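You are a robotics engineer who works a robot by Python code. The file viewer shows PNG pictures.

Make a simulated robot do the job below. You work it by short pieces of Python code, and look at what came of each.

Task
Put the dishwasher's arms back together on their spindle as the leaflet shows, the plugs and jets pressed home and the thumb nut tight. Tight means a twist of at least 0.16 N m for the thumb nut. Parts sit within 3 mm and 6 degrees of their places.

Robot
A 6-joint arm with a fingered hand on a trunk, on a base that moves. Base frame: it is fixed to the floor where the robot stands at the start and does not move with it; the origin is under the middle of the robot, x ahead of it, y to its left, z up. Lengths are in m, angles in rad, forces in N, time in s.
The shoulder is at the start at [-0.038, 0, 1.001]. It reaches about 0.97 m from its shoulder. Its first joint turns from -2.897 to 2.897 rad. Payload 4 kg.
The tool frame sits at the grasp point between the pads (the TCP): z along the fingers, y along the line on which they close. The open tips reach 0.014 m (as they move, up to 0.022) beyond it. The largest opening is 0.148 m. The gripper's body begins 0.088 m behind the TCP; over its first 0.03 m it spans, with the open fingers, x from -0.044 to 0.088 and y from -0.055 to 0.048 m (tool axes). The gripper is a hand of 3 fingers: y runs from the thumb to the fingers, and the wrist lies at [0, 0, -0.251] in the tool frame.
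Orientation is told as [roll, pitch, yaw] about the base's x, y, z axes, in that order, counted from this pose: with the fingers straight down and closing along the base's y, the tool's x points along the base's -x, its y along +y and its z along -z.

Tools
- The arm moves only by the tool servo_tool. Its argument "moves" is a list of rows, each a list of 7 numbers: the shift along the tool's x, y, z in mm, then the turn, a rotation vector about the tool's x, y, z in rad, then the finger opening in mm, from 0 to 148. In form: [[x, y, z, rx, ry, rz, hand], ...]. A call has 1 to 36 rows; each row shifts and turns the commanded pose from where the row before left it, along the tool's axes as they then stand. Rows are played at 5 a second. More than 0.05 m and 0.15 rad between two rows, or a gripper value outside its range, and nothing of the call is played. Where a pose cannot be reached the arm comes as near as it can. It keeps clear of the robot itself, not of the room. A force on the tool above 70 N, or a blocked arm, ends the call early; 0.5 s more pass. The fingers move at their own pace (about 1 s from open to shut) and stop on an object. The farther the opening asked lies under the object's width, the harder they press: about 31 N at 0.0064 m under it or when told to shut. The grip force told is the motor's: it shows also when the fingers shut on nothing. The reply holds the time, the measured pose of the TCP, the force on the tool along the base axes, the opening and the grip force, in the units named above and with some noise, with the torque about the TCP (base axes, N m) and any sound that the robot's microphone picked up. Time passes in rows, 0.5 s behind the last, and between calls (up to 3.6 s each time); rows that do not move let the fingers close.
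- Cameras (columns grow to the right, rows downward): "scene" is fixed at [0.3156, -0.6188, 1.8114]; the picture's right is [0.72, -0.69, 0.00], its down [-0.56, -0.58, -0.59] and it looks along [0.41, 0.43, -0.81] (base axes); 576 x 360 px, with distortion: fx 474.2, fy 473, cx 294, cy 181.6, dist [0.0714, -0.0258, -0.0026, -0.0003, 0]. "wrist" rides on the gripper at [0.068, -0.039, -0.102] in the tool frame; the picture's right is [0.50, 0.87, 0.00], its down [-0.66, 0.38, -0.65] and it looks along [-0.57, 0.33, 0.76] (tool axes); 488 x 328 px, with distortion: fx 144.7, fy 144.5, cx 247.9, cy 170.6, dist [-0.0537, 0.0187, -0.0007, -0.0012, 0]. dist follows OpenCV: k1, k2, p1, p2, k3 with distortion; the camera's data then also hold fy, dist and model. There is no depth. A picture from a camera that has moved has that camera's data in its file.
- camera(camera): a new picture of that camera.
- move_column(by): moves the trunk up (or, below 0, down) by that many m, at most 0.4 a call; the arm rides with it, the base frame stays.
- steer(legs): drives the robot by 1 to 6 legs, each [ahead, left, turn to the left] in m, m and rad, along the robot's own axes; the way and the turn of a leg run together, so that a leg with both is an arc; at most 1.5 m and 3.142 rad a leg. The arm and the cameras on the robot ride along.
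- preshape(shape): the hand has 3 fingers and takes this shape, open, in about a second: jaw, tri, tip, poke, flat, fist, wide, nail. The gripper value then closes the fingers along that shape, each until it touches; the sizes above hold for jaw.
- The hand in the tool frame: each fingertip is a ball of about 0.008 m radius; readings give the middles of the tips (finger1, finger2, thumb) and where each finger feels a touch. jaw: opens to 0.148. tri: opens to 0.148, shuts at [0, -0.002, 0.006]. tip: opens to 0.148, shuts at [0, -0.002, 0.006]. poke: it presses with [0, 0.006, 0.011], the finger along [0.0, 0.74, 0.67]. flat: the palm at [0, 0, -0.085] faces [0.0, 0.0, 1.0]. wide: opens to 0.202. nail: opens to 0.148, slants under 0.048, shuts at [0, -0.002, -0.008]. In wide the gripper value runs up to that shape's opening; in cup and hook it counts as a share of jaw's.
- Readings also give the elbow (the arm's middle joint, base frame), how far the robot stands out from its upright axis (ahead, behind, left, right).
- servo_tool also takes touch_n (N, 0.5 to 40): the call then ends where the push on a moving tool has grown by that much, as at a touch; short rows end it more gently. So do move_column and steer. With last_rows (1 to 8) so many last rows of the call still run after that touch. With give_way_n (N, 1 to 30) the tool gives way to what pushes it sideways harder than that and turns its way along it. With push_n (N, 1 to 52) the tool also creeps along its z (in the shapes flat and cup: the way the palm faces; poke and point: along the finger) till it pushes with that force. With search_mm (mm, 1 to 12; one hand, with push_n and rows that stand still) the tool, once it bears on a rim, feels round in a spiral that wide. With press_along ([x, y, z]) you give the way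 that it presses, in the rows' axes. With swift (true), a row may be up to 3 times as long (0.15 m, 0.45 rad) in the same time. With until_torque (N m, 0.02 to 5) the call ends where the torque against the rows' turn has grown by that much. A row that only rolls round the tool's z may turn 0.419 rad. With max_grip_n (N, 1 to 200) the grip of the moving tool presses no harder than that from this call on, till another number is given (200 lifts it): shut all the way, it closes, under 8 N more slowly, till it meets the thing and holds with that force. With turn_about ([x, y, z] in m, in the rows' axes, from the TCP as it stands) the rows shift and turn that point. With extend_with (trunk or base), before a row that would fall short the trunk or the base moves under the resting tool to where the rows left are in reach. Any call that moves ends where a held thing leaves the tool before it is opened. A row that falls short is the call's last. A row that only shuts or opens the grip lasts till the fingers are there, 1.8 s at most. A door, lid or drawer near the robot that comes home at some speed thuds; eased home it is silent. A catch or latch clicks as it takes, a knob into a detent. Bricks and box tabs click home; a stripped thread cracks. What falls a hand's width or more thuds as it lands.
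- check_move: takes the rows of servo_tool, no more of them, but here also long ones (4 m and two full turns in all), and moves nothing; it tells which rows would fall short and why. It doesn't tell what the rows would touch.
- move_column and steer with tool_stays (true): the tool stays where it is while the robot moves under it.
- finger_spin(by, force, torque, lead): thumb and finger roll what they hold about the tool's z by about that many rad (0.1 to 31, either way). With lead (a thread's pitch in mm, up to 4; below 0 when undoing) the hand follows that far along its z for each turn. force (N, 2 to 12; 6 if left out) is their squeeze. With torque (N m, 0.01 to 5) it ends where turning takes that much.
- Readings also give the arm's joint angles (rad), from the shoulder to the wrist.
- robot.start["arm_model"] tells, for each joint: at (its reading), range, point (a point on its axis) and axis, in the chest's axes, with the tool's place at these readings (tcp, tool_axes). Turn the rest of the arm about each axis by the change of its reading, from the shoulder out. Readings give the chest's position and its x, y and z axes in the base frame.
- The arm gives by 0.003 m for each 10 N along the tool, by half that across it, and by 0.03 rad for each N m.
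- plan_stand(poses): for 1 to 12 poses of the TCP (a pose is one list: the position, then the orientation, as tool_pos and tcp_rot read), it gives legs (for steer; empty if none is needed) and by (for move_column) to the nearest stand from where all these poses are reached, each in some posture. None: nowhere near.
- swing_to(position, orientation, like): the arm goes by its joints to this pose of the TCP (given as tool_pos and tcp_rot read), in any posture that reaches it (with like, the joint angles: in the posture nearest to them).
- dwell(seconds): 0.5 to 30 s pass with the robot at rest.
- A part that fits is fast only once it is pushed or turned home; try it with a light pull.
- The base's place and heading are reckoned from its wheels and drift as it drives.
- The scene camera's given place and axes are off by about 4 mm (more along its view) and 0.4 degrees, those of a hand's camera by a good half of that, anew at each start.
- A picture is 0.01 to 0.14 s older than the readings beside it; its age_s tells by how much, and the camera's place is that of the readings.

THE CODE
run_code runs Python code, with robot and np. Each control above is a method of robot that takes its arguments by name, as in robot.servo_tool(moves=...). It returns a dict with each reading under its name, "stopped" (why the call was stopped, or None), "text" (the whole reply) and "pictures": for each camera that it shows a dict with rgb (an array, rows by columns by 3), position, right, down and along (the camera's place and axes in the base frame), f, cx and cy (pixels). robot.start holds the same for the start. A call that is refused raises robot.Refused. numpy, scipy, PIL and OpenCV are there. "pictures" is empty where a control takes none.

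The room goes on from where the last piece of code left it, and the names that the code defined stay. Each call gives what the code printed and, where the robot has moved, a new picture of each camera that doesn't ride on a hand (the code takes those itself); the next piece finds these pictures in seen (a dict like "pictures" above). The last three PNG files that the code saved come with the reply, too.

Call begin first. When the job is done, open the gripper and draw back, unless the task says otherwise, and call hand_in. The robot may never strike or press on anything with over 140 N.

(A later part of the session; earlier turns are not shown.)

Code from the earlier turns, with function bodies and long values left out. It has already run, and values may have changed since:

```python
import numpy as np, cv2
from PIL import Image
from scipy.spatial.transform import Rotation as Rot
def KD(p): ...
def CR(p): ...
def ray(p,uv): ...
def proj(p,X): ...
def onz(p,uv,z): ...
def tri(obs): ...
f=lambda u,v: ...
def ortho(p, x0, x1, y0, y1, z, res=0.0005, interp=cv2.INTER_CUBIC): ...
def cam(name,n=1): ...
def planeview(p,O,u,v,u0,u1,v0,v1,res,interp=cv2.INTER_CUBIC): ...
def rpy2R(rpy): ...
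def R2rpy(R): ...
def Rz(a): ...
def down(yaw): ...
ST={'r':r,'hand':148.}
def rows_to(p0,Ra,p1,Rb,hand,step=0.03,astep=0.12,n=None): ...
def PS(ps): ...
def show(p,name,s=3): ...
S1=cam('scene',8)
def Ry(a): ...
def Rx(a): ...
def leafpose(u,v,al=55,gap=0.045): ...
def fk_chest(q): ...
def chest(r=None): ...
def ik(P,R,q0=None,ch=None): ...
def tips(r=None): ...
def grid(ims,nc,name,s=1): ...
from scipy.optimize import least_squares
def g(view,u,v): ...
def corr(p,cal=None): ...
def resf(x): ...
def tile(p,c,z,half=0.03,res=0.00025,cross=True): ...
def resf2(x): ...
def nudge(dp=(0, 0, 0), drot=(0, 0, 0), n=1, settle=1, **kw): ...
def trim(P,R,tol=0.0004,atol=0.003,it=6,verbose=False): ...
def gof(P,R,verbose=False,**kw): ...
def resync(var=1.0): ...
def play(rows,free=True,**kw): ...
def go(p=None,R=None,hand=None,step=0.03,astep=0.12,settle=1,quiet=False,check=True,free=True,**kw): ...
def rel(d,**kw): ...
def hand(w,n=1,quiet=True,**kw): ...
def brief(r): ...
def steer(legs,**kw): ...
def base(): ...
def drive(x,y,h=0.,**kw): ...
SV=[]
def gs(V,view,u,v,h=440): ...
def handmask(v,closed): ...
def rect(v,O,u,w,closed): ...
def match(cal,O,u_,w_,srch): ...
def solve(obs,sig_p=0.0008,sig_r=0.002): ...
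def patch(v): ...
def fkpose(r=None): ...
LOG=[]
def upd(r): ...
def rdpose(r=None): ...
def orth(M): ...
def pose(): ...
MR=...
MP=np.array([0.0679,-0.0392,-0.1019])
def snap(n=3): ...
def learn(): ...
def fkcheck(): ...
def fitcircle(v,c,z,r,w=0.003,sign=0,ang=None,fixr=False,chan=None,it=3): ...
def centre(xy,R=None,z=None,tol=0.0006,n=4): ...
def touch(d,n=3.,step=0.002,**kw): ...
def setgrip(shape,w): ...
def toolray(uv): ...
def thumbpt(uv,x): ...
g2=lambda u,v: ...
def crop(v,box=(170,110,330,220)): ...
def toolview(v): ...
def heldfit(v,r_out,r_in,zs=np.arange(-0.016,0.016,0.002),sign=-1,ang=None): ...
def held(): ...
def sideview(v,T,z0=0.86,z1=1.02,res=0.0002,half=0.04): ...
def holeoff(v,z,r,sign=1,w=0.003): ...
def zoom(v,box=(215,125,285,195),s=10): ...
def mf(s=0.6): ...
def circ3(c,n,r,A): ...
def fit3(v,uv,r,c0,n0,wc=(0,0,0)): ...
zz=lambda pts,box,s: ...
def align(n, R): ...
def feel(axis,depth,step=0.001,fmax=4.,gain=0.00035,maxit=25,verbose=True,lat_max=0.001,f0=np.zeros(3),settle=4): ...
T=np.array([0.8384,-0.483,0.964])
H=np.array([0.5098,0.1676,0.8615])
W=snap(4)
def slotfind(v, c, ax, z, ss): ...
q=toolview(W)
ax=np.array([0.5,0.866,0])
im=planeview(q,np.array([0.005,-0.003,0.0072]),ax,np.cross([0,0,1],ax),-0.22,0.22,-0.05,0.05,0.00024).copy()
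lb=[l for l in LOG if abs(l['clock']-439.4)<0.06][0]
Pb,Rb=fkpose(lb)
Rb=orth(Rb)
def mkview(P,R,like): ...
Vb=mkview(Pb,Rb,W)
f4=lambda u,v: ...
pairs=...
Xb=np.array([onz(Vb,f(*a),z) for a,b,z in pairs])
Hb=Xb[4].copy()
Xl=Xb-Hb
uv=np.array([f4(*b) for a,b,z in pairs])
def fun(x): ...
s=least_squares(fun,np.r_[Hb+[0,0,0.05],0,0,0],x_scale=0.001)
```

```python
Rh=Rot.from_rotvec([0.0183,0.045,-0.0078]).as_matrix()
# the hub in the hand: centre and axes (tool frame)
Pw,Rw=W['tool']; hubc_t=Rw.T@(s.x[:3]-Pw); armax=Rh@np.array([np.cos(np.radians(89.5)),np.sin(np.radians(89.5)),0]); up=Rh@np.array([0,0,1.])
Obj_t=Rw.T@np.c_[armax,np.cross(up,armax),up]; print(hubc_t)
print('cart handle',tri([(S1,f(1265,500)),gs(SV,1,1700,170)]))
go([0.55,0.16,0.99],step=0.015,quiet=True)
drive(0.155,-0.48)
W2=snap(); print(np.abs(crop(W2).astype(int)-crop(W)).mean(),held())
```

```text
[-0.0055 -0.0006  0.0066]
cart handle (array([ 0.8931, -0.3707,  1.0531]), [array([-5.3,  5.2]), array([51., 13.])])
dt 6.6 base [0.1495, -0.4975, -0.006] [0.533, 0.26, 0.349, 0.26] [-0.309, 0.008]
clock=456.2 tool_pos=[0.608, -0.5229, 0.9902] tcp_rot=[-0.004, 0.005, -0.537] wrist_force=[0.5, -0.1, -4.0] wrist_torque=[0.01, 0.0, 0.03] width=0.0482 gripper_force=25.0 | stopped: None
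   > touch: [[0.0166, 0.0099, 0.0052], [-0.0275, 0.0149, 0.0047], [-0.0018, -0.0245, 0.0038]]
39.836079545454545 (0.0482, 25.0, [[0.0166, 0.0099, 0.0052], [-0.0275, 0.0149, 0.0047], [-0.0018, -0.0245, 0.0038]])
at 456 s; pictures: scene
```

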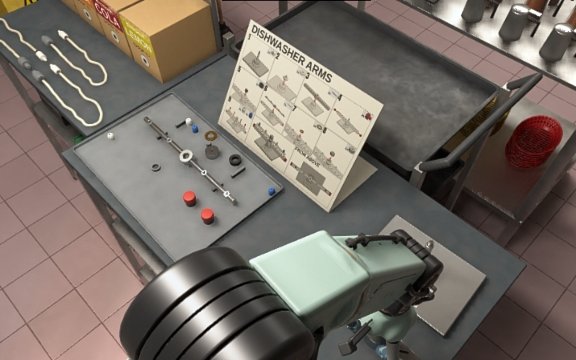

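```python
drive(0.162,-0.485)
def toolfor(Robj,Obj_t): return Robj@Obj_t.T
Ra_=toolfor(Rz(np.radians(93.4)),Obj_t); print(R2rpy(Ra_))
def hubto(c,R=None,**kw):
    R=Ra_ if R is None else R
    return go(np.array(c)-R@hubc_t,R,**kw)
hubto([0.70,-0.483,1.01],step=0.015,astep=0.03,quiet=True)
hubto([0.84,-0.483,1.01],step=0.015,settle=3)
def findspindle(v,T0,z=0.880,r=0.022,w=0.008):
    a0=np.degrees(np.arctan2(*(v['position']-T0)[[1,0]]))
    A=np.r_[np.arange(50,130,4),np.arange(-130,-50,4)]+a0
    c,rr,e=fitcircle(v,T0,z,r,w=w,sign=-1,ang=A,fixr=True,it=6); return c,e
W=snap(); show(W,'wrist.png'); grid([tile(W,T,0.880,0.045,0.00012)],1,'t.png')
```

```text
dt 1.4 base [0.1606, -0.4854, -0.002] [0.532, 0.26, 0.349, 0.26] [-0.309, 0.008]
clock=457.6 tool_pos=[0.6207, -0.5055, 0.9913] tcp_rot=[-0.004, 0.005, -0.531] wrist_force=[-0.2, 0.5, -4.0] wrist_torque=[0.03, 0.03, 0.01] width=0.0482 gripper_force=25.2 | stopped: None
   > touch: [[0.0166, 0.0102, 0.0046], [-0.0279, 0.0148, 0.0049], [-0.0015, -0.0241, 0.0037]]
[ 0.0037 -0.0431 -0.4578]
clock=462.6 tool_pos=[0.8336, -0.4799, 1.0146] tcp_rot=[0.007, -0.042, -0.456] wrist_force=[-0.4, -0.2, -4.1] mean force=[0.3, 0.35, -4.17] wrist_torque=[-0.01, 0.03, 0.01] width=0.0475 gripper_force=25.3 | stopped: None
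   > touch: [[0.0164, 0.0099, 0.0062], [-0.028, 0.0169, 0.0049], [-0.0023, -0.0234, 0.0046]]
at 463 s; pictures: scene, wrist.png, t.png
```

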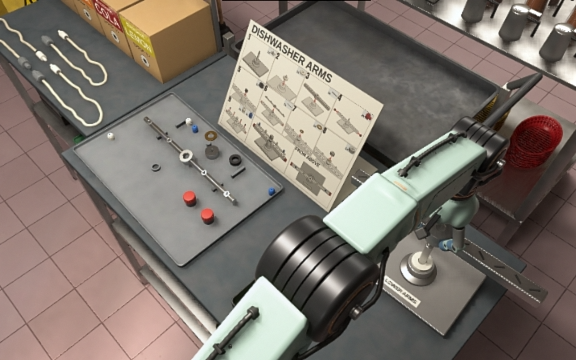

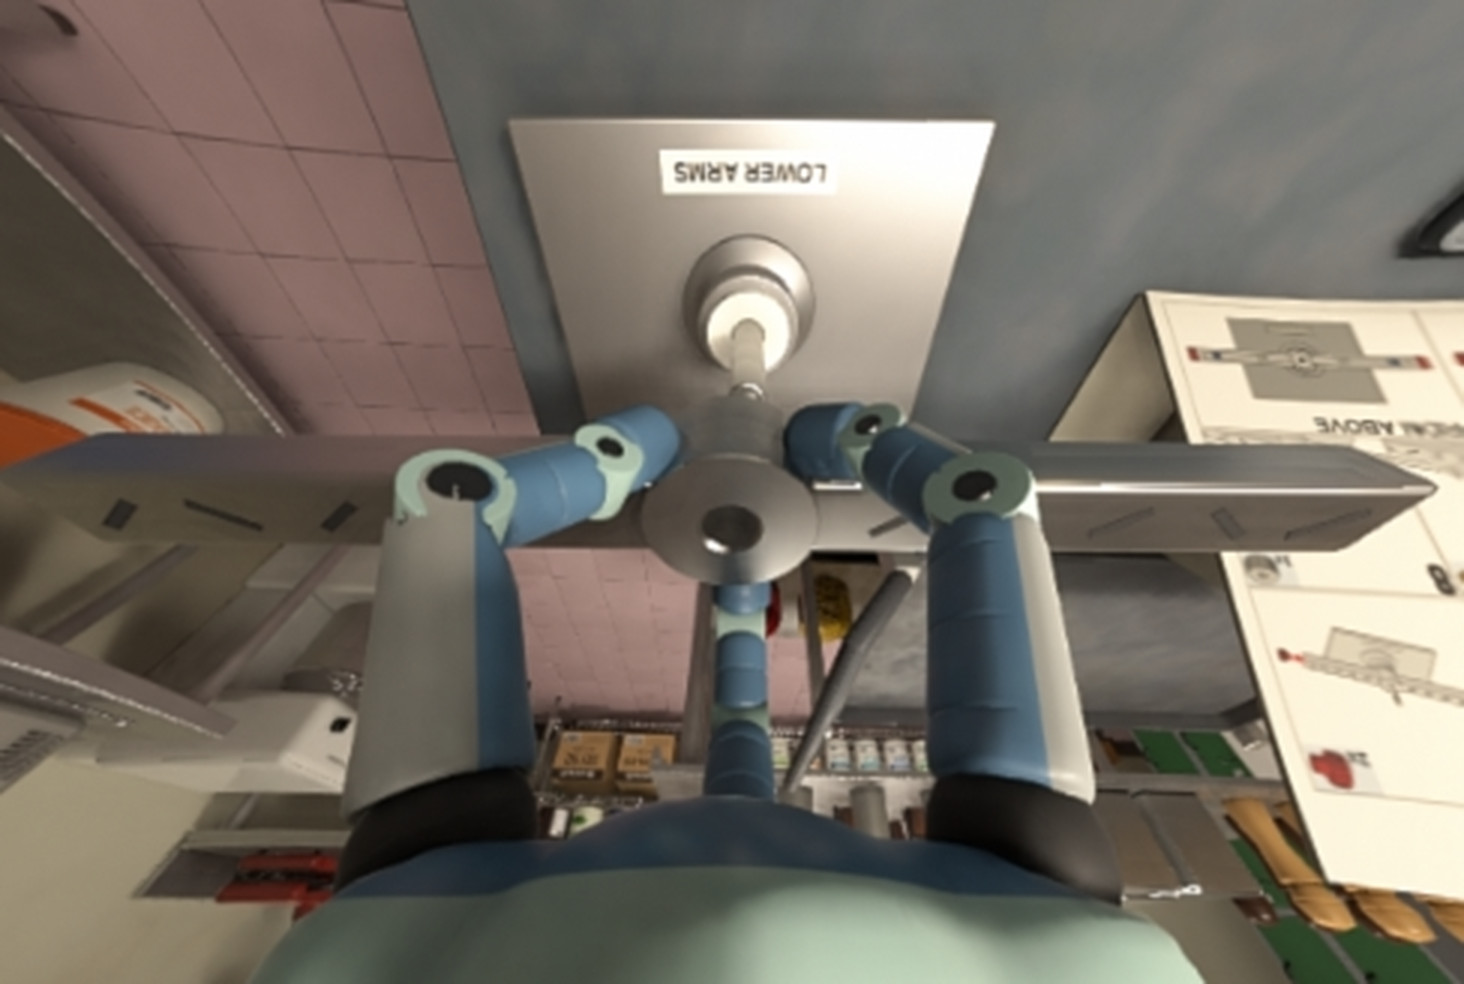

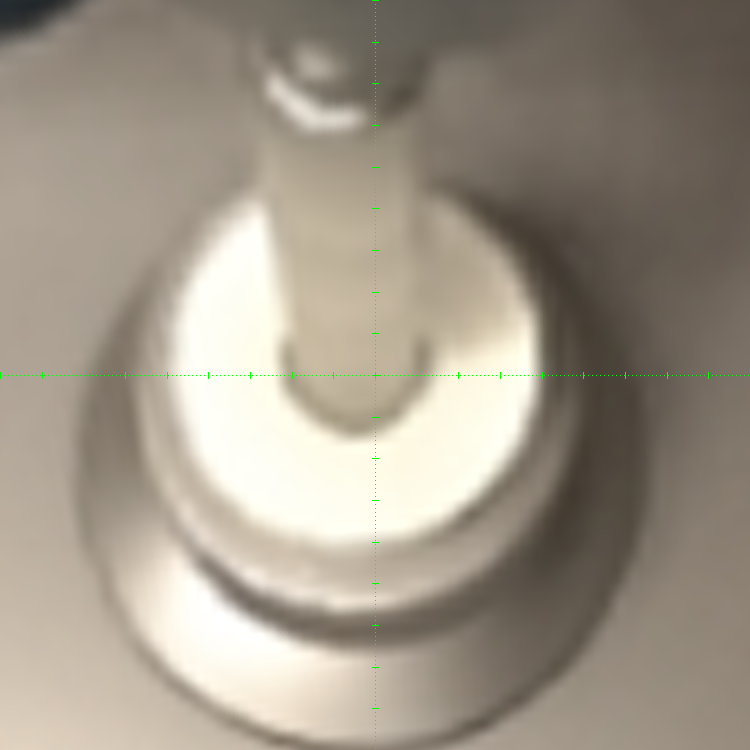

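```python
print('cart handle',tri([(S1,f(1265,500)),(W,f(908,574))]))
c,e=findspindle(W,T); print('spindle',c,e); T=np.array([c[0],c[1],0.9645])
idx=[0,1,2,3,4,6,7,8]; uv=np.array([f(*a) for a in [(120,514),(223,515),(1227,522),(1329,523),(731,528),(1437,487),(732,396),(731,583)]])
Pw,Rw=W['tool']
def fun(x): return (proj(W,x[:3]+Xl[idx]@Rot.from_rotvec(x[3:]).as_matrix().T)-uv).ravel()
s=least_squares(fun,np.r_[Pw,0,0,0.06],x_scale=0.001); print(s.x,np.degrees(s.x[3:]),np.round(s.fun,1))
Rh=Rot.from_rotvec(s.x[3:]).as_matrix(); up=Rh[:,2]; print('up',up)
top=s.x[:3]+0.0185*up
ch,rh,e=fitcircle(W,top,top[2],0.0255,w=0.002); print('top',top,ch,rh,e)
print('tool',Pw,'hub in hand',Rw.T@(s.x[:3]-Pw))
```

```text
cart handle (array([ 1.0797, -0.3011,  0.8403]), [array([ 0.6, -0. ]), array([ 0.4, -0.3])])
spindle [ 0.8402 -0.4806  0.88  ] 8.126987175949806e-05
[ 0.8388 -0.4844  1.0086 -0.0115 -0.0052  0.0683] [-0.6571 -0.2959  3.9113] [-0.  -0.   0.1 -0.  -0.1  0.7 -0.2  0.1 -0.2  0.2  0.1 -0.7  0.4 -0.6 -0.1  0.4]
up [-0.0056  0.0113  0.9999]
top [ 0.8387 -0.4842  1.0271] [ 0.8394 -0.4843  1.0271] 0.025616826968668648 0.0002945453136342681
tool [ 0.8335 -0.4821  1.0155] hub in hand [-0.0055  0.0003  0.0071]
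at 463 s; pictures: none, as the robot has not moved
```

```python
hubc_t=Rw.T@(s.x[:3]+[0.0003,0,0]-Pw); armax=Rh@np.array([np.cos(np.radians(89.5)),np.sin(np.radians(89.5)),0])
Obj_t=Rw.T@np.c_[armax,np.cross(up,armax),up]
Ra_=toolfor(Rz(np.radians(93.4)),Obj_t)
hubto([T[0],T[1],0.99],step=0.005,astep=0.01,settle=3,quiet=True)
def hubnow(): P,R=pose(); return P+R@hubc_t
F0=mf(2); print(F0,hubnow())
W=snap(); print(findspindle(W,T,w=0.003))
e=T-hubnow(); r=touch([e[0],e[1],-0.027],3,0.0015); print(hubnow(),mf()-F0)
W=snap(); show(W,'wrist.png')
```

```text
[ 0.05  0.06 -4.22] [ 0.8401 -0.4826  0.9882]
(array([ 0.839 , -0.4801,  0.88  ]), 0.00016219723092335964)
clock=470.5 tool_pos=[0.8339, -0.4754, 0.9741] tcp_rot=[0.007, -0.031, -0.455] wrist_force=[-1.9, -0.9, -3.6] wrist_torque=[-0.01, 0.06, 0.0] width=0.0484 gripper_force=24.5 | stopped: stopped in row 17: the force on the tool changed by as much as was asked; the commanded pose now lies on the row's line, as far along as the tool got
   > touch: [[0.0172, 0.0107, 0.0051], [-0.0279, 0.0151, 0.005], [-0.002, -0.0237, 0.0036]]
   > stopped in row 17: the force on the tool changed by as much as was asked; the commanded pose now lies on the row's line, as far along as the tool got
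   fk [ 0.834  -0.4764  0.9738]
[ 0.8396 -0.4786  0.9668] [-2.16 -0.51  0.57]
at 471 s; pictures: scene, wrist.png
```

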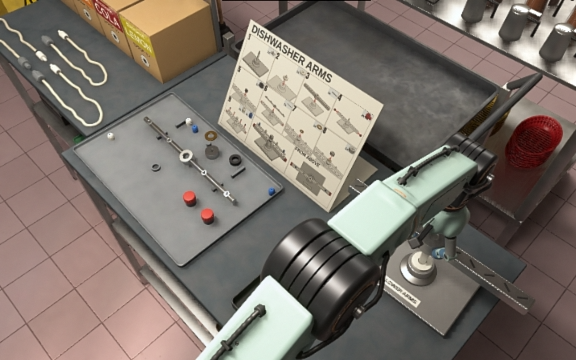

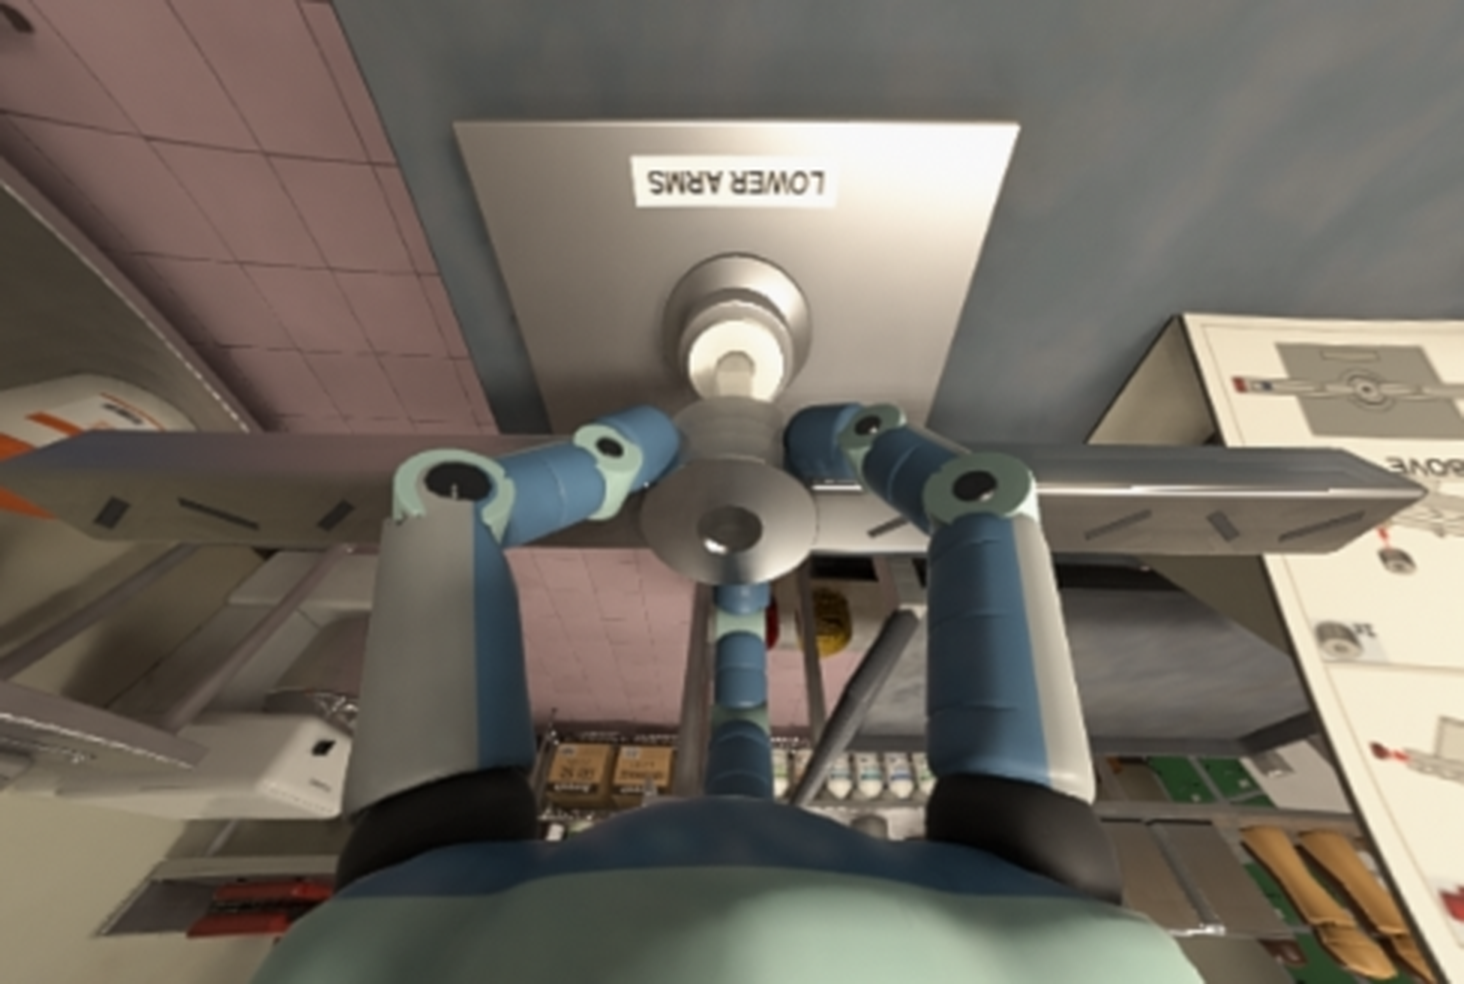

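```python
r=feel([0,0,-1],0.02,step=0.002,maxit=16,fmax=6,f0=F0,gain=0.0003); print(hubnow(),r['wrist_torque'])
```

```text
[-0.7 -0.2 -1.6] [ 0.8335 -0.4758  0.973 ] [-0.3 -0.5  0.6] 0.0482 25.0 []
   [-0.1 -0.2 -1.6] [ 0.8326 -0.4764  0.9729] [-0.6 -0.2  3.6] 0.0483 25.0 []
   [-0.2 -0.1 -0.7] [ 0.8323 -0.4762  0.97  ] [-0.8 -0.6  1.7] 0.0481 24.9 []
   [-0.2 -0.2 -1.3] [ 0.8323 -0.4762  0.97  ] [-1.  -0.6  0.6] 0.048 25.1 []
   [-0.3 -0.2 -1.6] [ 0.8323 -0.4775  0.969 ] [-0.7  0.3 -0.1] 0.0473 24.6 []
   [-0.2  0.1 -1.8] [ 0.8326 -0.4776  0.9674] [-0.9  0.1  0.2] 0.0473 24.7 []
   [-0.3  0.  -1.7] [ 0.8326 -0.4775  0.9657] [-0.7  0.2  0.5] 0.0475 25.1 []
   [-0.2  0.1 -1.7] [ 0.8327 -0.4775  0.9643] [-0.8 -0.2  0.8] 0.0475 25.0 []
   [-0.2 -0.1 -1.6] [ 0.8321 -0.4775  0.9616] [-0.8  0.4 -0.1] 0.048 24.8 []
   [-0.2  0.1 -1.8] [ 0.832  -0.4775  0.9603] [-0.5  0.4  0.4] 0.048 25.1 []
   [-0.1  0.1 -1.7] [ 0.832  -0.4775  0.9579] [-0.4  0.4  0.2] 0.048 24.9 []
   [-0.1  0.1 -1.7] [ 0.8324 -0.4775  0.9566] [-0.6  0.2  0.2] 0.0482 25.2 []
   [-0.2  0.1 -1.7] [ 0.8307 -0.4775  0.9548] [1.5 0.3 0.4] 0.0482 25.2 []
   [ 0.4  0.1 -1.7] [ 0.831  -0.4776  0.9527] [-0.1  0.3 -0.2] 0.0482 24.9 []
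[ 0.8366 -0.4798  0.9457] [0.0, 0.01, 0.01]
at 493 s; pictures: scene
```

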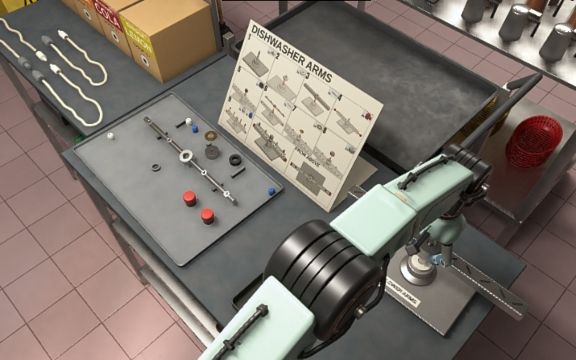

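```python
for zt_ in (0.925,0.905,0.893):
    r=touch([0,0,zt_-hubnow()[2]],6,0.002); F=mf()-F0; print(hubnow(),F)
    if r['stopped']: break
    if np.linalg.norm(F[:2])>1: nudge(np.r_[F[:2]*0.0003,0]); resync()
W=snap(); show(W,'wrist.png')
```

```text
clock=495.4 tool_pos=[0.8318, -0.4764, 0.9338] tcp_rot=[0.008, -0.035, -0.454] wrist_force=[2.3, 0.0, -2.6] wrist_torque=[0.0, 0.03, 0.03] width=0.0485 gripper_force=25.5 | stopped: None
   > touch: [[0.0168, 0.0112, 0.0043], [-0.0289, 0.0157, 0.0051], [-0.002, -0.0241, 0.0043]]
   fk [ 0.8311 -0.4774  0.9331]
[ 0.8367 -0.4796  0.9261] [2.66 0.27 1.79]
clock=499.4 tool_pos=[0.8319, -0.4757, 0.9124] tcp_rot=[0.009, -0.03, -0.454] wrist_force=[0.6, 1.3, -4.5] wrist_torque=[0.03, 0.07, -0.02] width=0.048 gripper_force=25.0 | stopped: None
   > touch: [[0.0159, 0.0104, 0.0053], [-0.0283, 0.0165, 0.0053], [-0.0026, -0.024, 0.0043]]
   fk [ 0.8313 -0.4763  0.9114]
[ 0.8374 -0.4796  0.9058] [-0.03 -0.08  0.08]
clock=502.1 tool_pos=[0.8319, -0.4761, 0.9032] tcp_rot=[0.009, -0.03, -0.454] wrist_force=[0.0, 0.3, -0.3] wrist_torque=[0.03, 0.03, 0.03] width=0.0486 gripper_force=25.1 | stopped: stopped in row 7: the force on the tool changed by as much as was asked; the commanded pose now lies on the row's line, as far along as the tool got
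   > touch: [[0.0156, 0.0097, 0.0041], [-0.0279, 0.016, 0.0052], [-0.0015, -0.024, 0.0034]]
   > stopped in row 7: the force on the tool changed by as much as was asked; the commanded pose now lies on the row's line, as far along as the tool got
   fk [ 0.8307 -0.4762  0.9031]
[ 0.8362 -0.4784  0.8961] [ 0.02 -0.05  3.31]
at 503 s; pictures: scene, wrist.png
```

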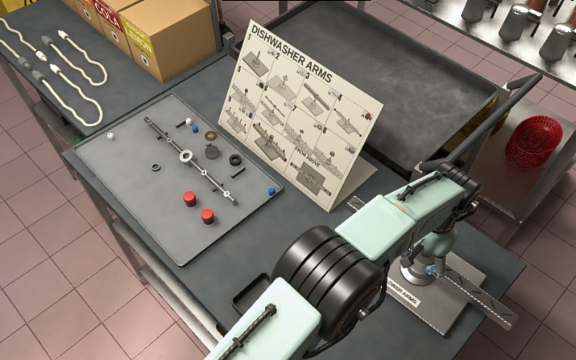

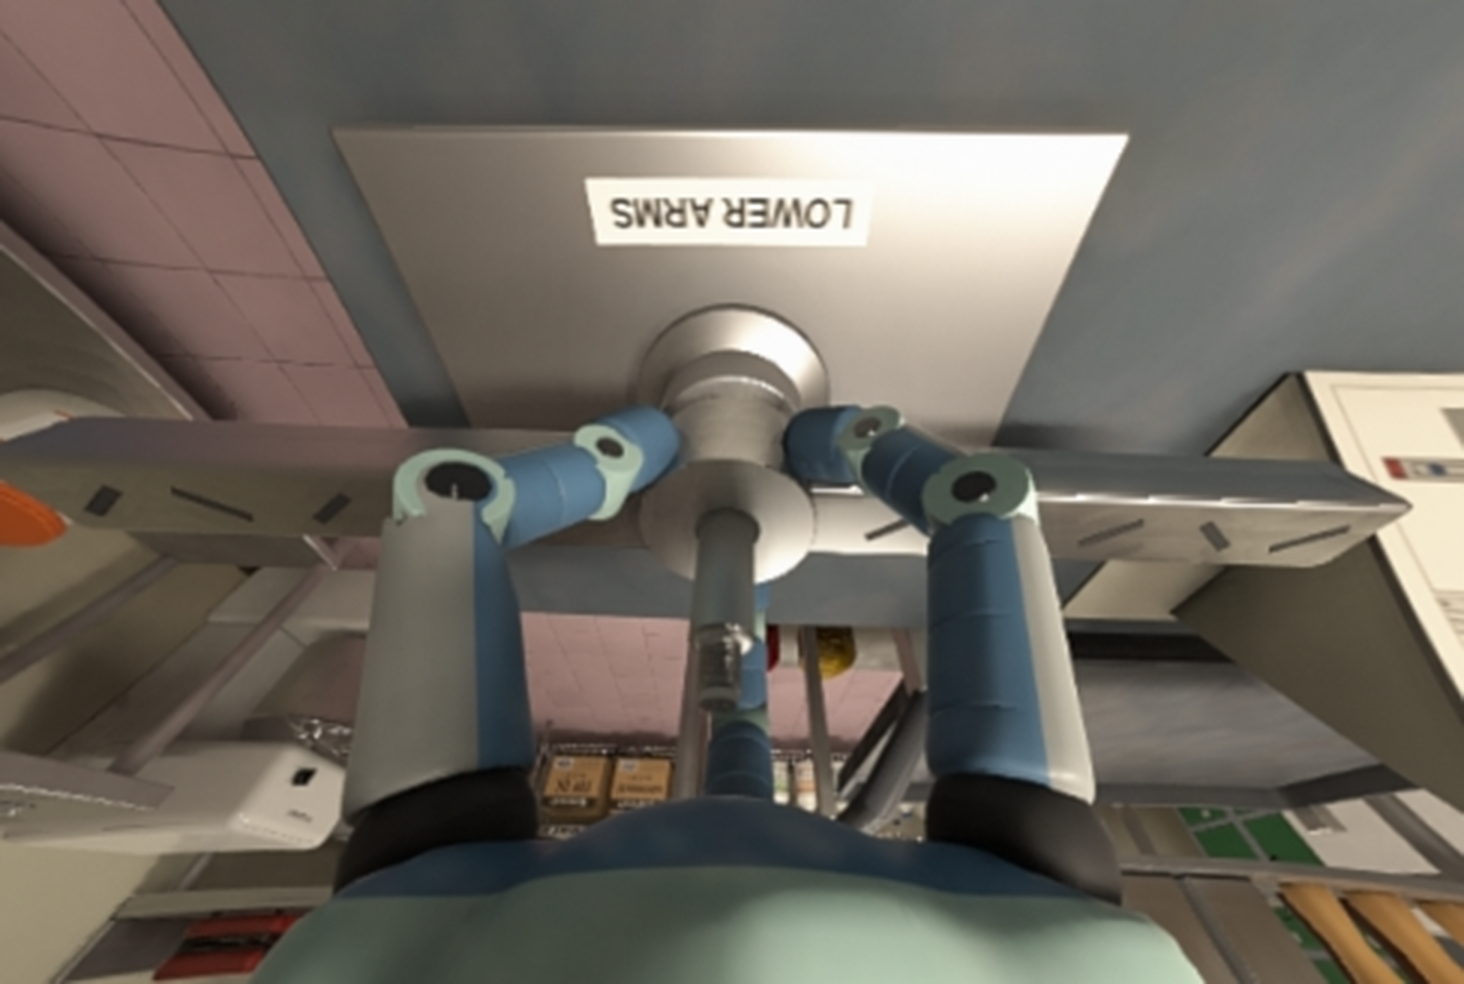

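```python
r=hand(0,8,quiet=False,push_n=8); print(hubnow())
r=nudge([0,0,0.0018],settle=3); resync(); print(r['mean force'],hubnow())
def turnhub(a,n,**kw):
    P,R=pose(); c=hubnow(); w=R.T@np.array([0,0,a/n])
    rows=[[0,0,0,*w,ST['hand']]]*n+[[0,0,0,0,0,0,ST['hand']]]*2
    r=play(rows,turn_about=list(map(float,hubc_t)),**kw); brief(r); print(hubnow()); return r
r=turnhub(-0.15,6,until_torque=0.25)
```

```text
clock=504.9 tool_pos=[0.8321, -0.4761, 0.9028] tcp_rot=[0.009, -0.032, -0.454] wrist_force=[0.7, 0.1, 2.7] mean force=[0.19, 0.12, 3.06] wrist_torque=[0.03, 0.13, 0.0] width=0.0485 gripper_force=24.6 | stopped: None
   > touch: [[0.0165, 0.0103, 0.0043], [-0.0279, 0.0164, 0.0053], [-0.0018, -0.0236, 0.0044]]
[ 0.838  -0.4772  0.8973]
[0.29, 0.18, 0.71] [ 0.8374 -0.4773  0.8964]
clock=508.2 tool_pos=[0.8341, -0.4744, 0.904] tcp_rot=[0.011, -0.028, -0.606] wrist_force=[-1.4, -1.8, -1.7] mean force=[-1.68, -1.1, -0.94] wrist_torque=[-0.03, 0.11, -0.01] width=0.0486 gripper_force=25.4 | stopped: None
   > touch: [[0.0149, 0.0106, 0.0055], [-0.0284, 0.0151, 0.0045], [-0.0024, -0.0238, 0.0041]]
[ 0.8383 -0.4774  0.8968]
at 508 s; pictures: scene
```

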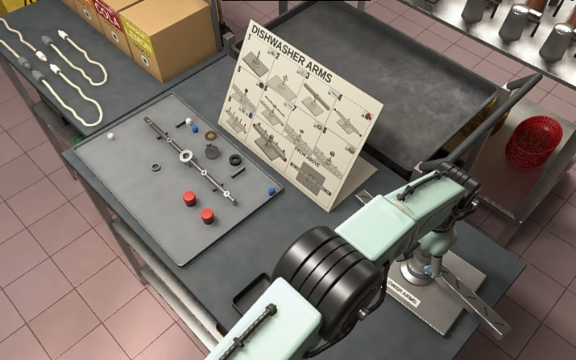

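```python
for i in range(5):
    F=np.array(ST['r']['mean force'])
    nudge(np.r_[F[:2]*0.0004,0],settle=0); resync()
    r=turnhub(-0.292,6,until_torque=0.4)
    if r['stopped']: break
W=snap(); show(W,'wrist.png')
```

```text
clock=511.1 tool_pos=[0.8337, -0.4726, 0.9041] tcp_rot=[0.008, -0.029, -0.894] wrist_force=[-0.5, 1.1, 2.5] mean force=[-0.06, 1.24, 2.21] wrist_torque=[0.07, 0.09, 0.03] width=0.0488 gripper_force=24.6 | stopped: None
   > touch: [[0.016, 0.0105, 0.0042], [-0.0271, 0.0165, 0.0055], [-0.0017, -0.0236, 0.0041]]
[ 0.8369 -0.4771  0.8955]
clock=513.9 tool_pos=[0.8346, -0.4715, 0.9034] tcp_rot=[0.013, -0.028, -1.188] wrist_force=[2.5, 2.0, -0.5] mean force=[2.41, 1.13, 0.5] wrist_torque=[0.05, 0.06, 0.07] width=0.0488 gripper_force=25.2 | stopped: None
   > touch: [[0.0158, 0.01, 0.0037], [-0.0275, 0.0158, 0.0049], [-0.0022, -0.0245, 0.0036]]
[ 0.8371 -0.4757  0.8956]
clock=516.6 tool_pos=[0.8378, -0.4704, 0.9038] tcp_rot=[0.01, -0.031, -1.485] wrist_force=[-0.2, 0.7, 0.2] mean force=[-0.22, -0.26, -0.61] wrist_torque=[0.07, 0.02, 0.04] width=0.049 gripper_force=24.9 | stopped: None
   > touch: [[0.0158, 0.0101, 0.0031], [-0.0283, 0.015, 0.0053], [-0.0024, -0.0244, 0.0034]]
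[ 0.8381 -0.4764  0.8956]
clock=519.5 tool_pos=[0.8397, -0.4706, 0.9039] tcp_rot=[0.012, -0.024, -1.775] wrist_force=[4.4, 2.1, -0.5] mean force=[3.28, 2.28, -0.13] wrist_torque=[0.02, 0.0, 0.1] width=0.0488 gripper_force=25.0 | stopped: None
   > touch: [[0.0159, 0.0101, 0.0056], [-0.0286, 0.0164, 0.0054], [-0.0017, -0.0238, 0.003]]
[ 0.8391 -0.4763  0.8963]
clock=521.9 tool_pos=[0.8426, -0.4705, 0.9049] tcp_rot=[0.013, -0.024, -2.064] wrist_force=[2.4, 0.1, -0.3] mean force=[1.8, -0.55, 0.46] wrist_torque=[0.03, 0.01, -0.02] width=0.0492 gripper_force=24.7 | stopped: None
   > touch: [[0.0169, 0.0098, 0.0046], [-0.028, 0.0151, 0.0053], [-0.0027, -0.0242, 0.0039]]
[ 0.8402 -0.4765  0.8963]
at 522 s; pictures: scene, wrist.png
```

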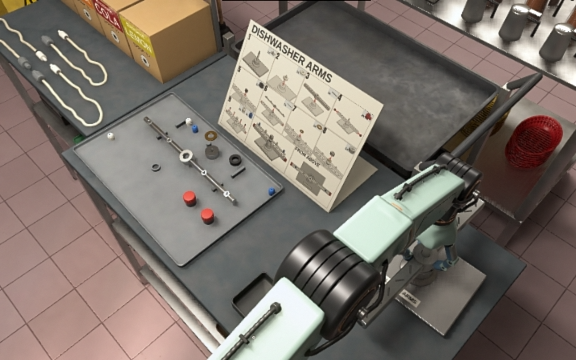

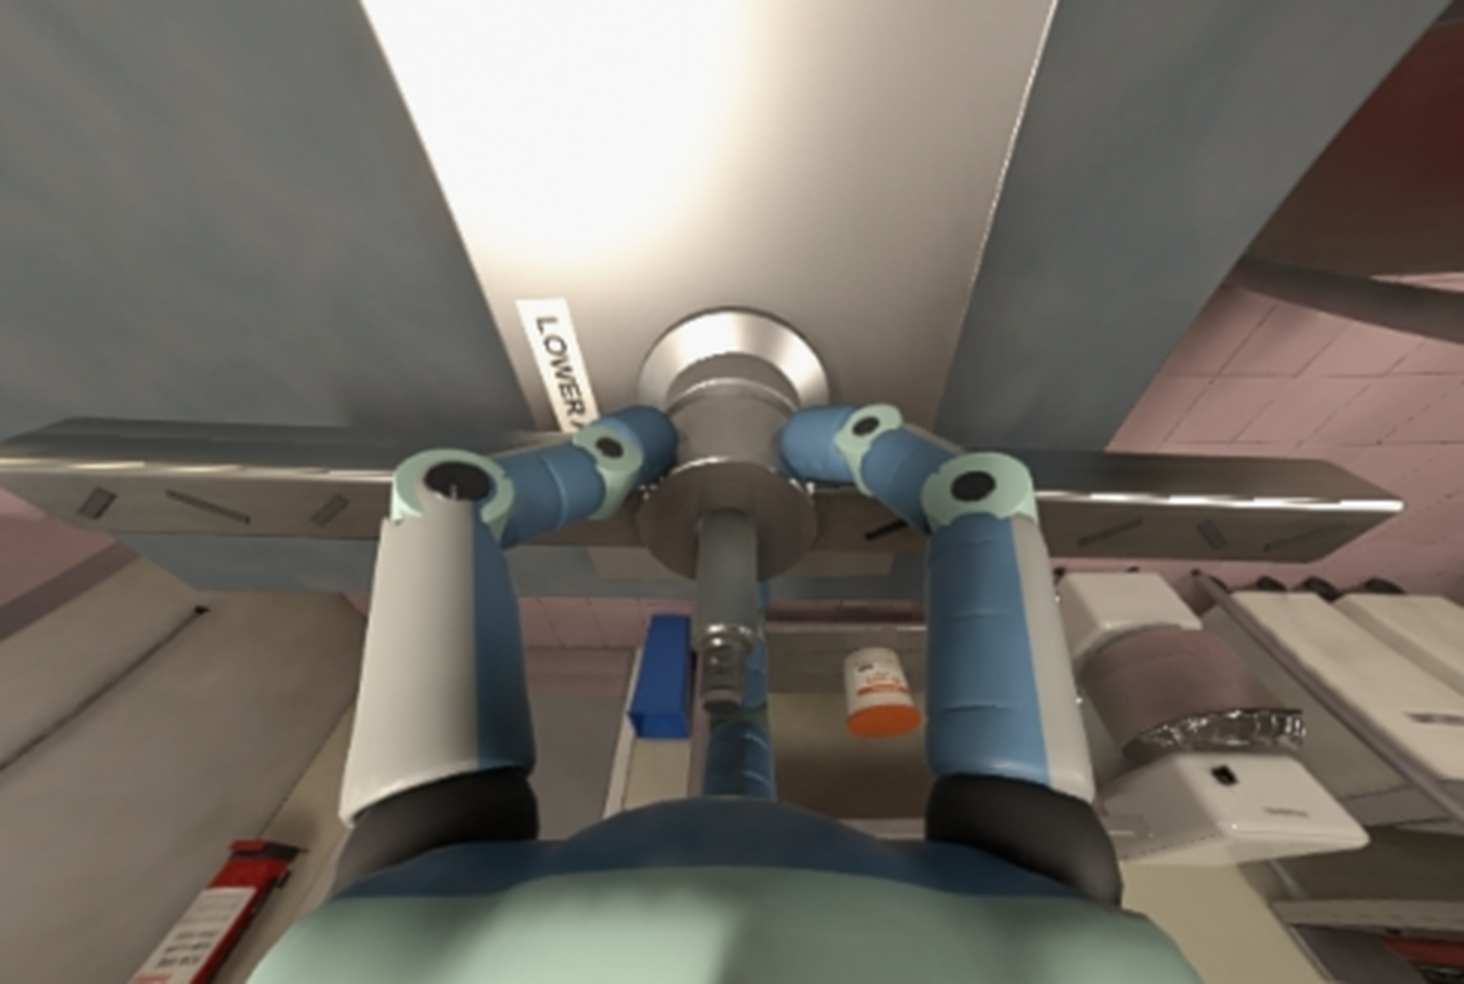

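```python
hand(0,3,max_grip_n=4)
r=hand(90,2,quiet=False)
rel([0,0,0.10],step=0.01,quiet=True)
hand(148)
go([0.84,-0.478,1.0],down(np.radians(-120)),quiet=True,settle=2)
EV=[snap()]
go([0.68,-0.478,0.96],down(np.radians(-30)),quiet=True,settle=2); EV.append(snap())
go([0.62,-0.478,0.94],down(np.radians(-30)),quiet=True,settle=2); EV.append(snap())
go([0.66,-0.478,0.96],down(np.radians(-120)),quiet=True,settle=2); EV.append(snap())
grid([v['rgb'][:220] for v in EV],2,'a.png',2)
```

```text
clock=525.0 tool_pos=[0.8435, -0.4713, 0.9044] tcp_rot=[0.013, -0.024, -2.064] wrist_force=[-0.2, -0.4, 0.1] mean force=[0.33, -0.26, -0.52] wrist_torque=[0.04, -0.03, -0.01] width=0.0897 gripper_force=0.1 | stopped: None
at 537 s; pictures: scene, a.png
```

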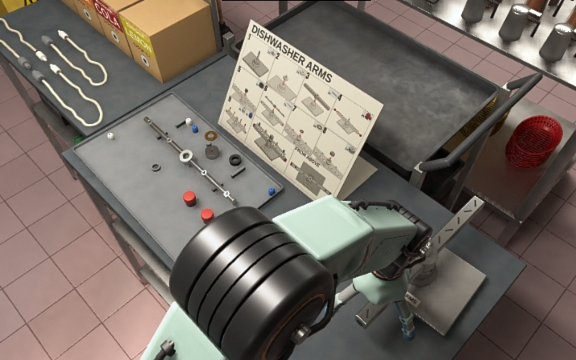

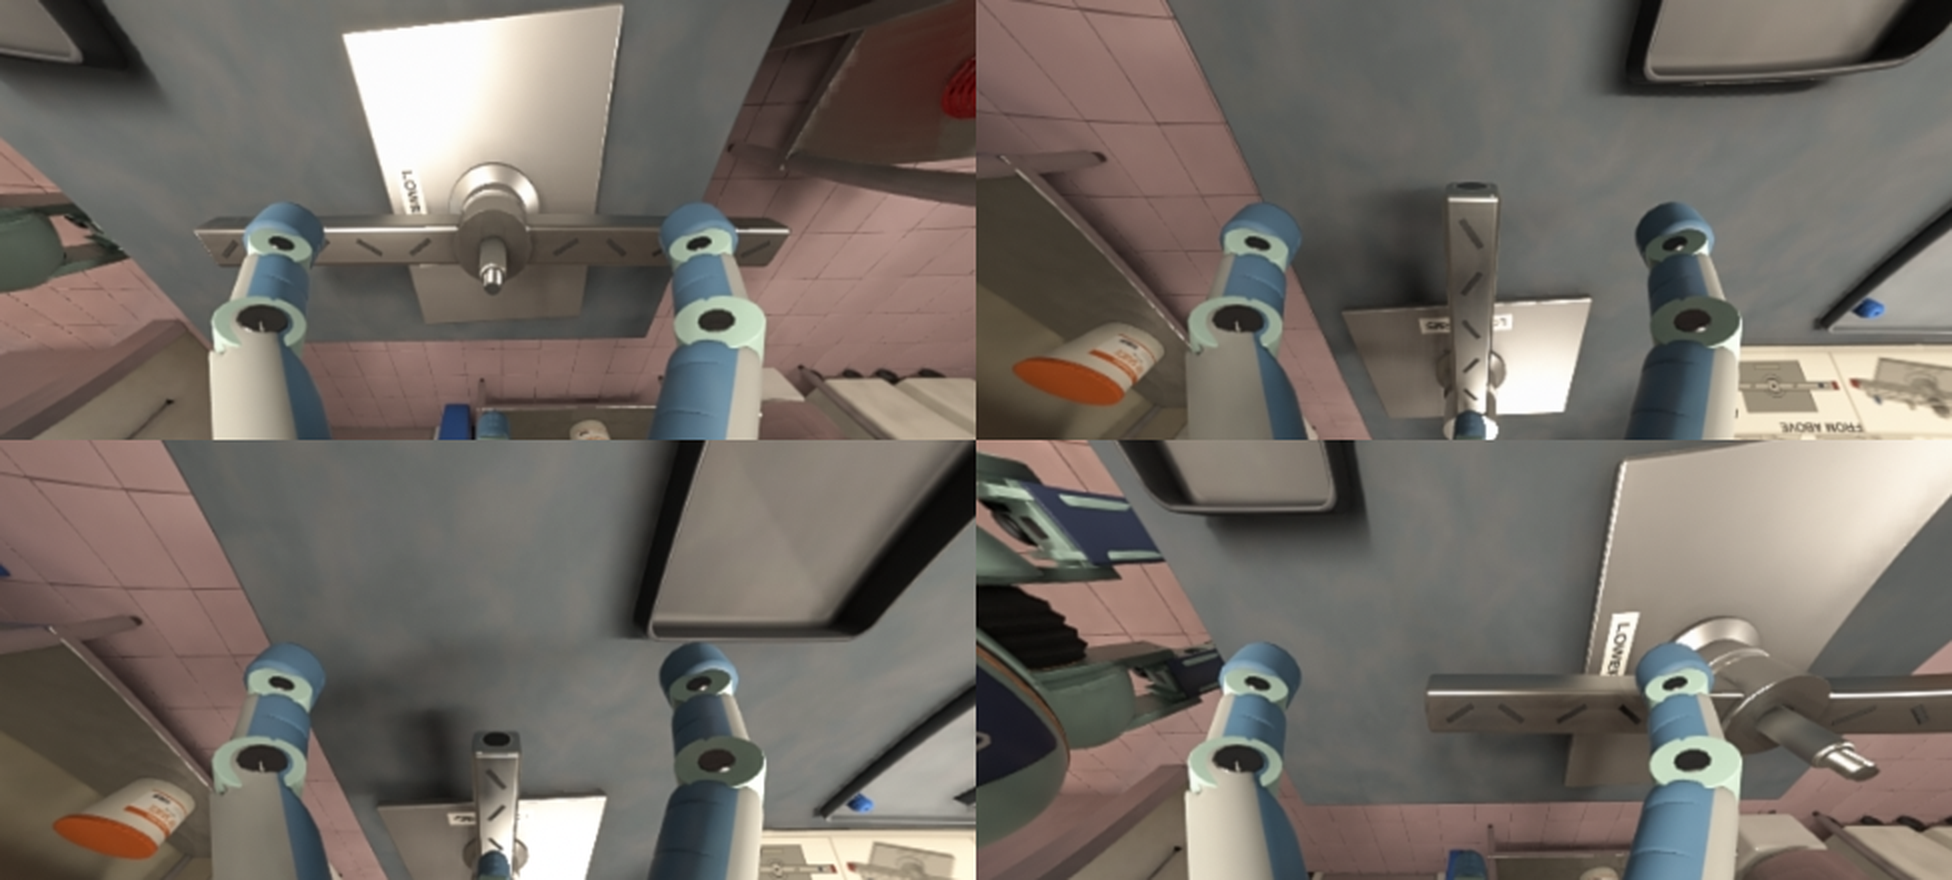

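```python
sl,res=tri([gs(EV,0,231,246),gs(EV,1,1471,234),gs(EV,2,495,779),gs(EV,3,1460,715)]); print('slot',sl,res)
print('far slot',onz(EV[0],gs(EV,0,755,248)[1],sl[2]))
print('tip',tri([gs(EV,0,492,288),gs(EV,3,1870,771)]))
xe=sl[0]-0.0165
ims=[]
for v in EV[1:3]:
    im=planeview(v,np.array([xe,sl[1],0]),np.array([0,-1.,0]),np.array([0,0,1.]),-0.025,0.025-1e-9,0.875,0.925-1e-9,0.0001).copy(); im[::4,250]=(0,255,0)
    for z in np.arange(0.88,0.925,0.005): j=int((0.925-z)/0.0001); cv2.line(im,(0,j),(30,j),(0,255,0),1); cv2.putText(im,'%.3f'%z,(32,j+4),0,0.45,(0,255,0))
    ims.append(im)
grid(ims,2,'a.png')
go([0.56,-0.47,0.98],down(np.radians(-90)),quiet=True)
drive(0.10,-0.03)
PV=[]
for P,yw in [([0.59,0.0,0.90],-120),([0.59,-0.01,0.90],-30),([0.59,-0.044,0.89],-30)]:
    go(P,down(np.radians(yw)),quiet=True,settle=2); PV.append(snap())
grid([v['rgb'][:220] for v in PV],2,'b.png',2)
```

```text
slot [ 0.6551 -0.4778  0.9092] [array([0.2, 1.1]), array([-0.4, -0.2]), array([0.5, 0.1]), array([ 0.1, -1.2])]
far slot [ 1.0242 -0.4789  0.9092]
tip (array([ 0.8395, -0.4773,  0.9654]), [array([ 0.1, -0.8]), array([-0.4,  0.9])])
dt 4.4 base [0.0943, -0.0211, -0.007] [0.452, 0.26, 0.35, 0.26] [-0.309, 0.008]
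clock=542.9 tool_pos=[0.4931, -0.0077, 0.9806] tcp_rot=[0.003, -0.002, -1.568] wrist_force=[-0.1, -0.5, 0.3] wrist_torque=[-0.04, -0.03, -0.02] width=0.1482 gripper_force=0.1 | stopped: None
at 549 s; pictures: scene, a.png, b.png
```

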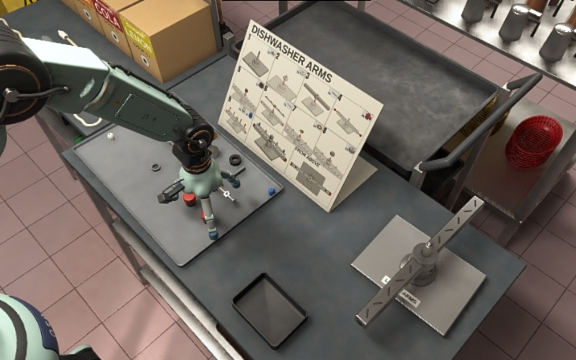

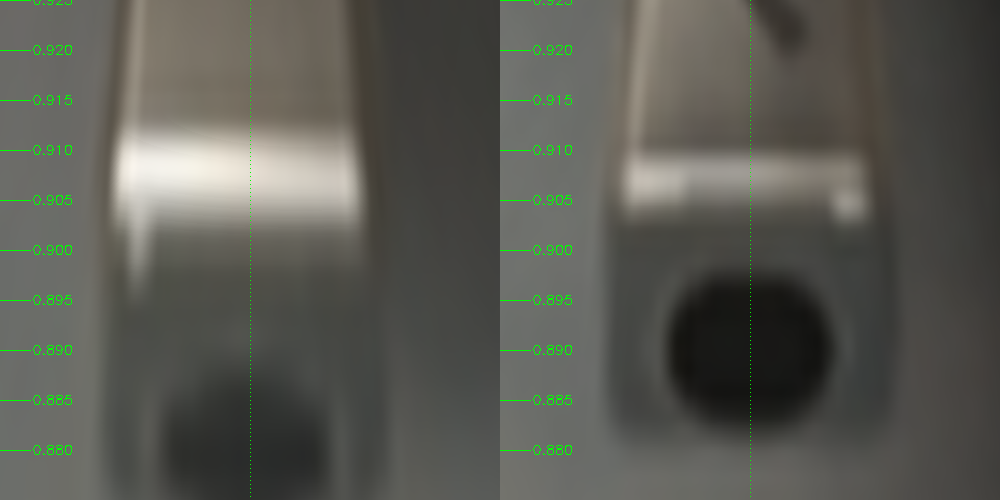

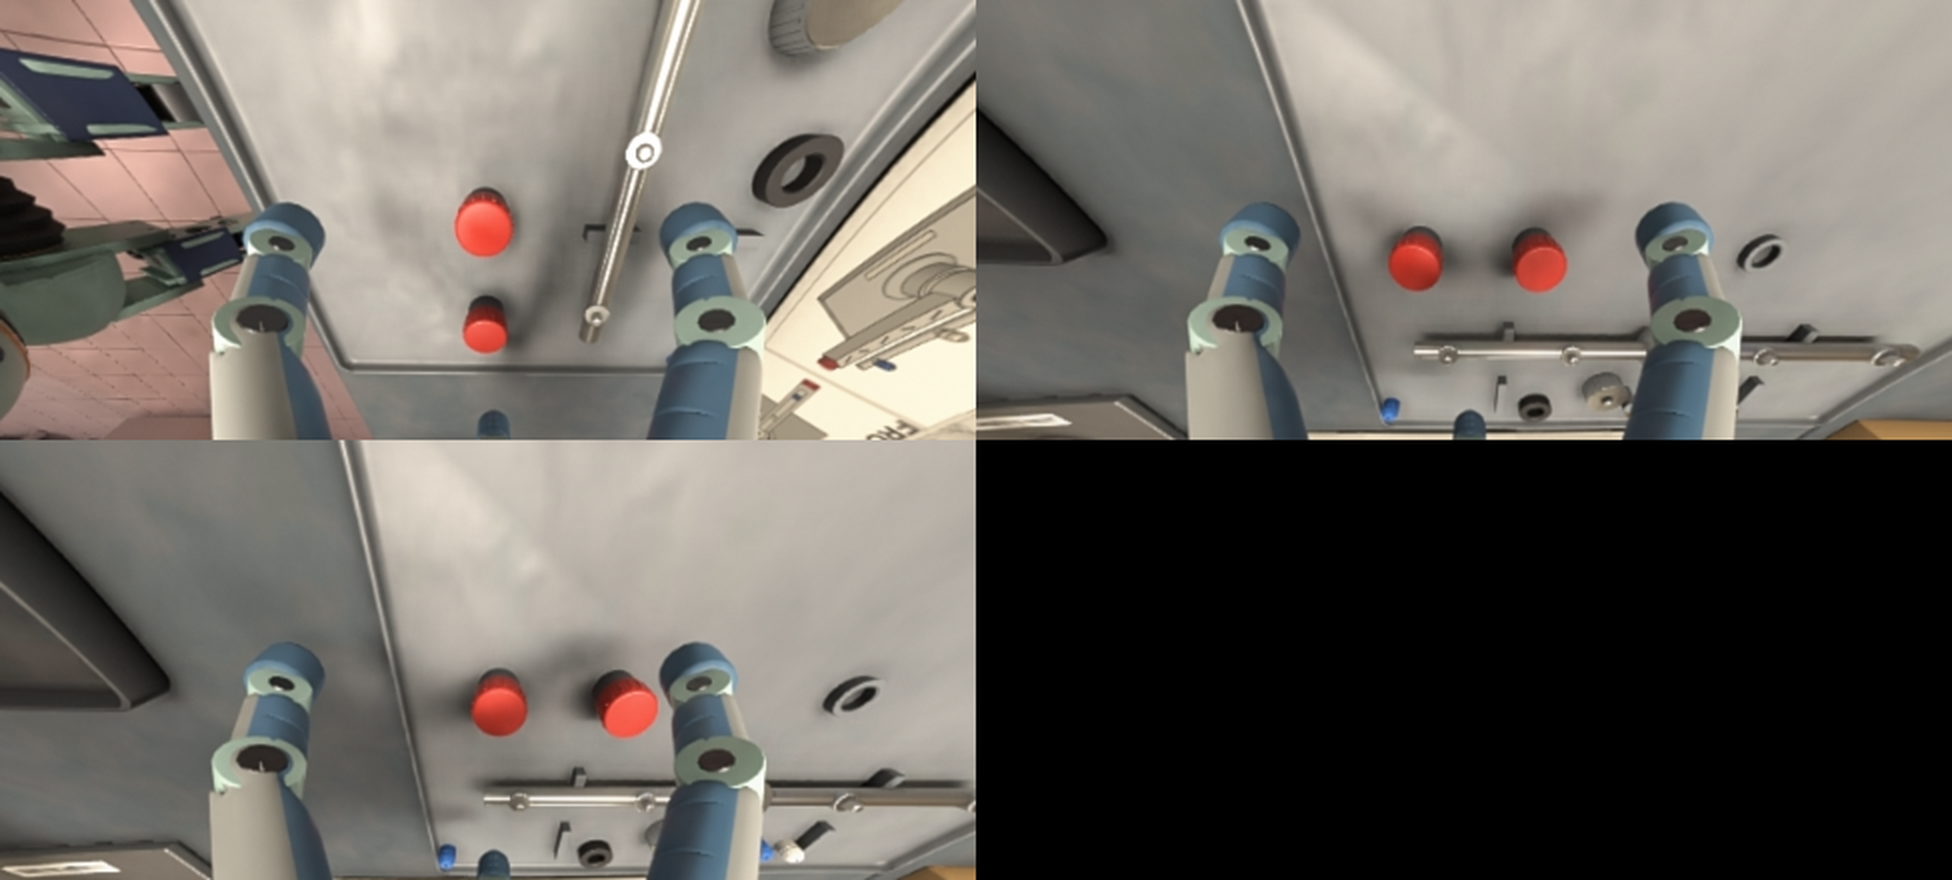

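```python
pA,res=tri([gs(PV,0,484,229),gs(PV,1,1541,267),gs(PV,2,628,713)]); print(pA,res)
pB,res=tri([gs(PV,0,486,336),gs(PV,1,1415,267),gs(PV,2,500,713)]); print(pB,res)
def farside(v,c,half=100):
    a0=np.degrees(np.arctan2(*(np.array(c[:2])-v['position'][:2])[[1,0]])); return a0+np.arange(-half,half+1,5)
for p_ in (pA,pB):
    for z in (0.852,0.854,0.856):
        print(z,[np.round(np.r_[(lambda t:(t[0][0],t[0][1],t[1]))(fitcircle(v,p_,z,0.0145,w=0.003,sign=-1,chan=[1,-0.5,-0.5],ang=farside(v,p_)))],4) for v in PV])
grid([sideview(v,p_,0.81,0.88,0.0001,0.025) for v,p_ in [(PV[0],pB),(PV[2],pA),(PV[2],pB)]],3,'a.png')
```

```text
[0.5852 0.0284 0.854 ] [array([ 0.2, -0.1]), array([-0.9,  0.1]), array([ 0.9, -0.3])]
[ 0.5846 -0.0408  0.8555] [array([ 0. , -0.1]), array([-0.3,  0.2]), array([ 0.3, -0.2])]
0.852 [array([0.5843, 0.0275, 0.0148]), array([0.5877, 0.0299, 0.0145]), array([0.5875, 0.0303, 0.0146])]
0.854 [array([0.5844, 0.0282, 0.0146]), array([0.5867, 0.0294, 0.0143]), array([0.5865, 0.0292, 0.0144])]
0.856 [array([0.5845, 0.0289, 0.0144]), array([0.5856, 0.0289, 0.0141]), array([0.5854, 0.0282, 0.0142])]
0.852 [array([ 0.5836, -0.0446,  0.0145]), array([ 0.5869, -0.0418,  0.0144]), array([ 0.5865, -0.0415,  0.0146])]
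0.854 [array([ 0.5837, -0.0429,  0.0143]), array([ 0.5859, -0.0414,  0.0142]), array([ 0.5855, -0.0415,  0.0144])]
0.856 [array([ 0.5838, -0.0412,  0.0141]), array([ 0.5849, -0.0409,  0.014 ]), array([ 0.5844, -0.0416,  0.0142])]
at 549 s; pictures: a.png
```

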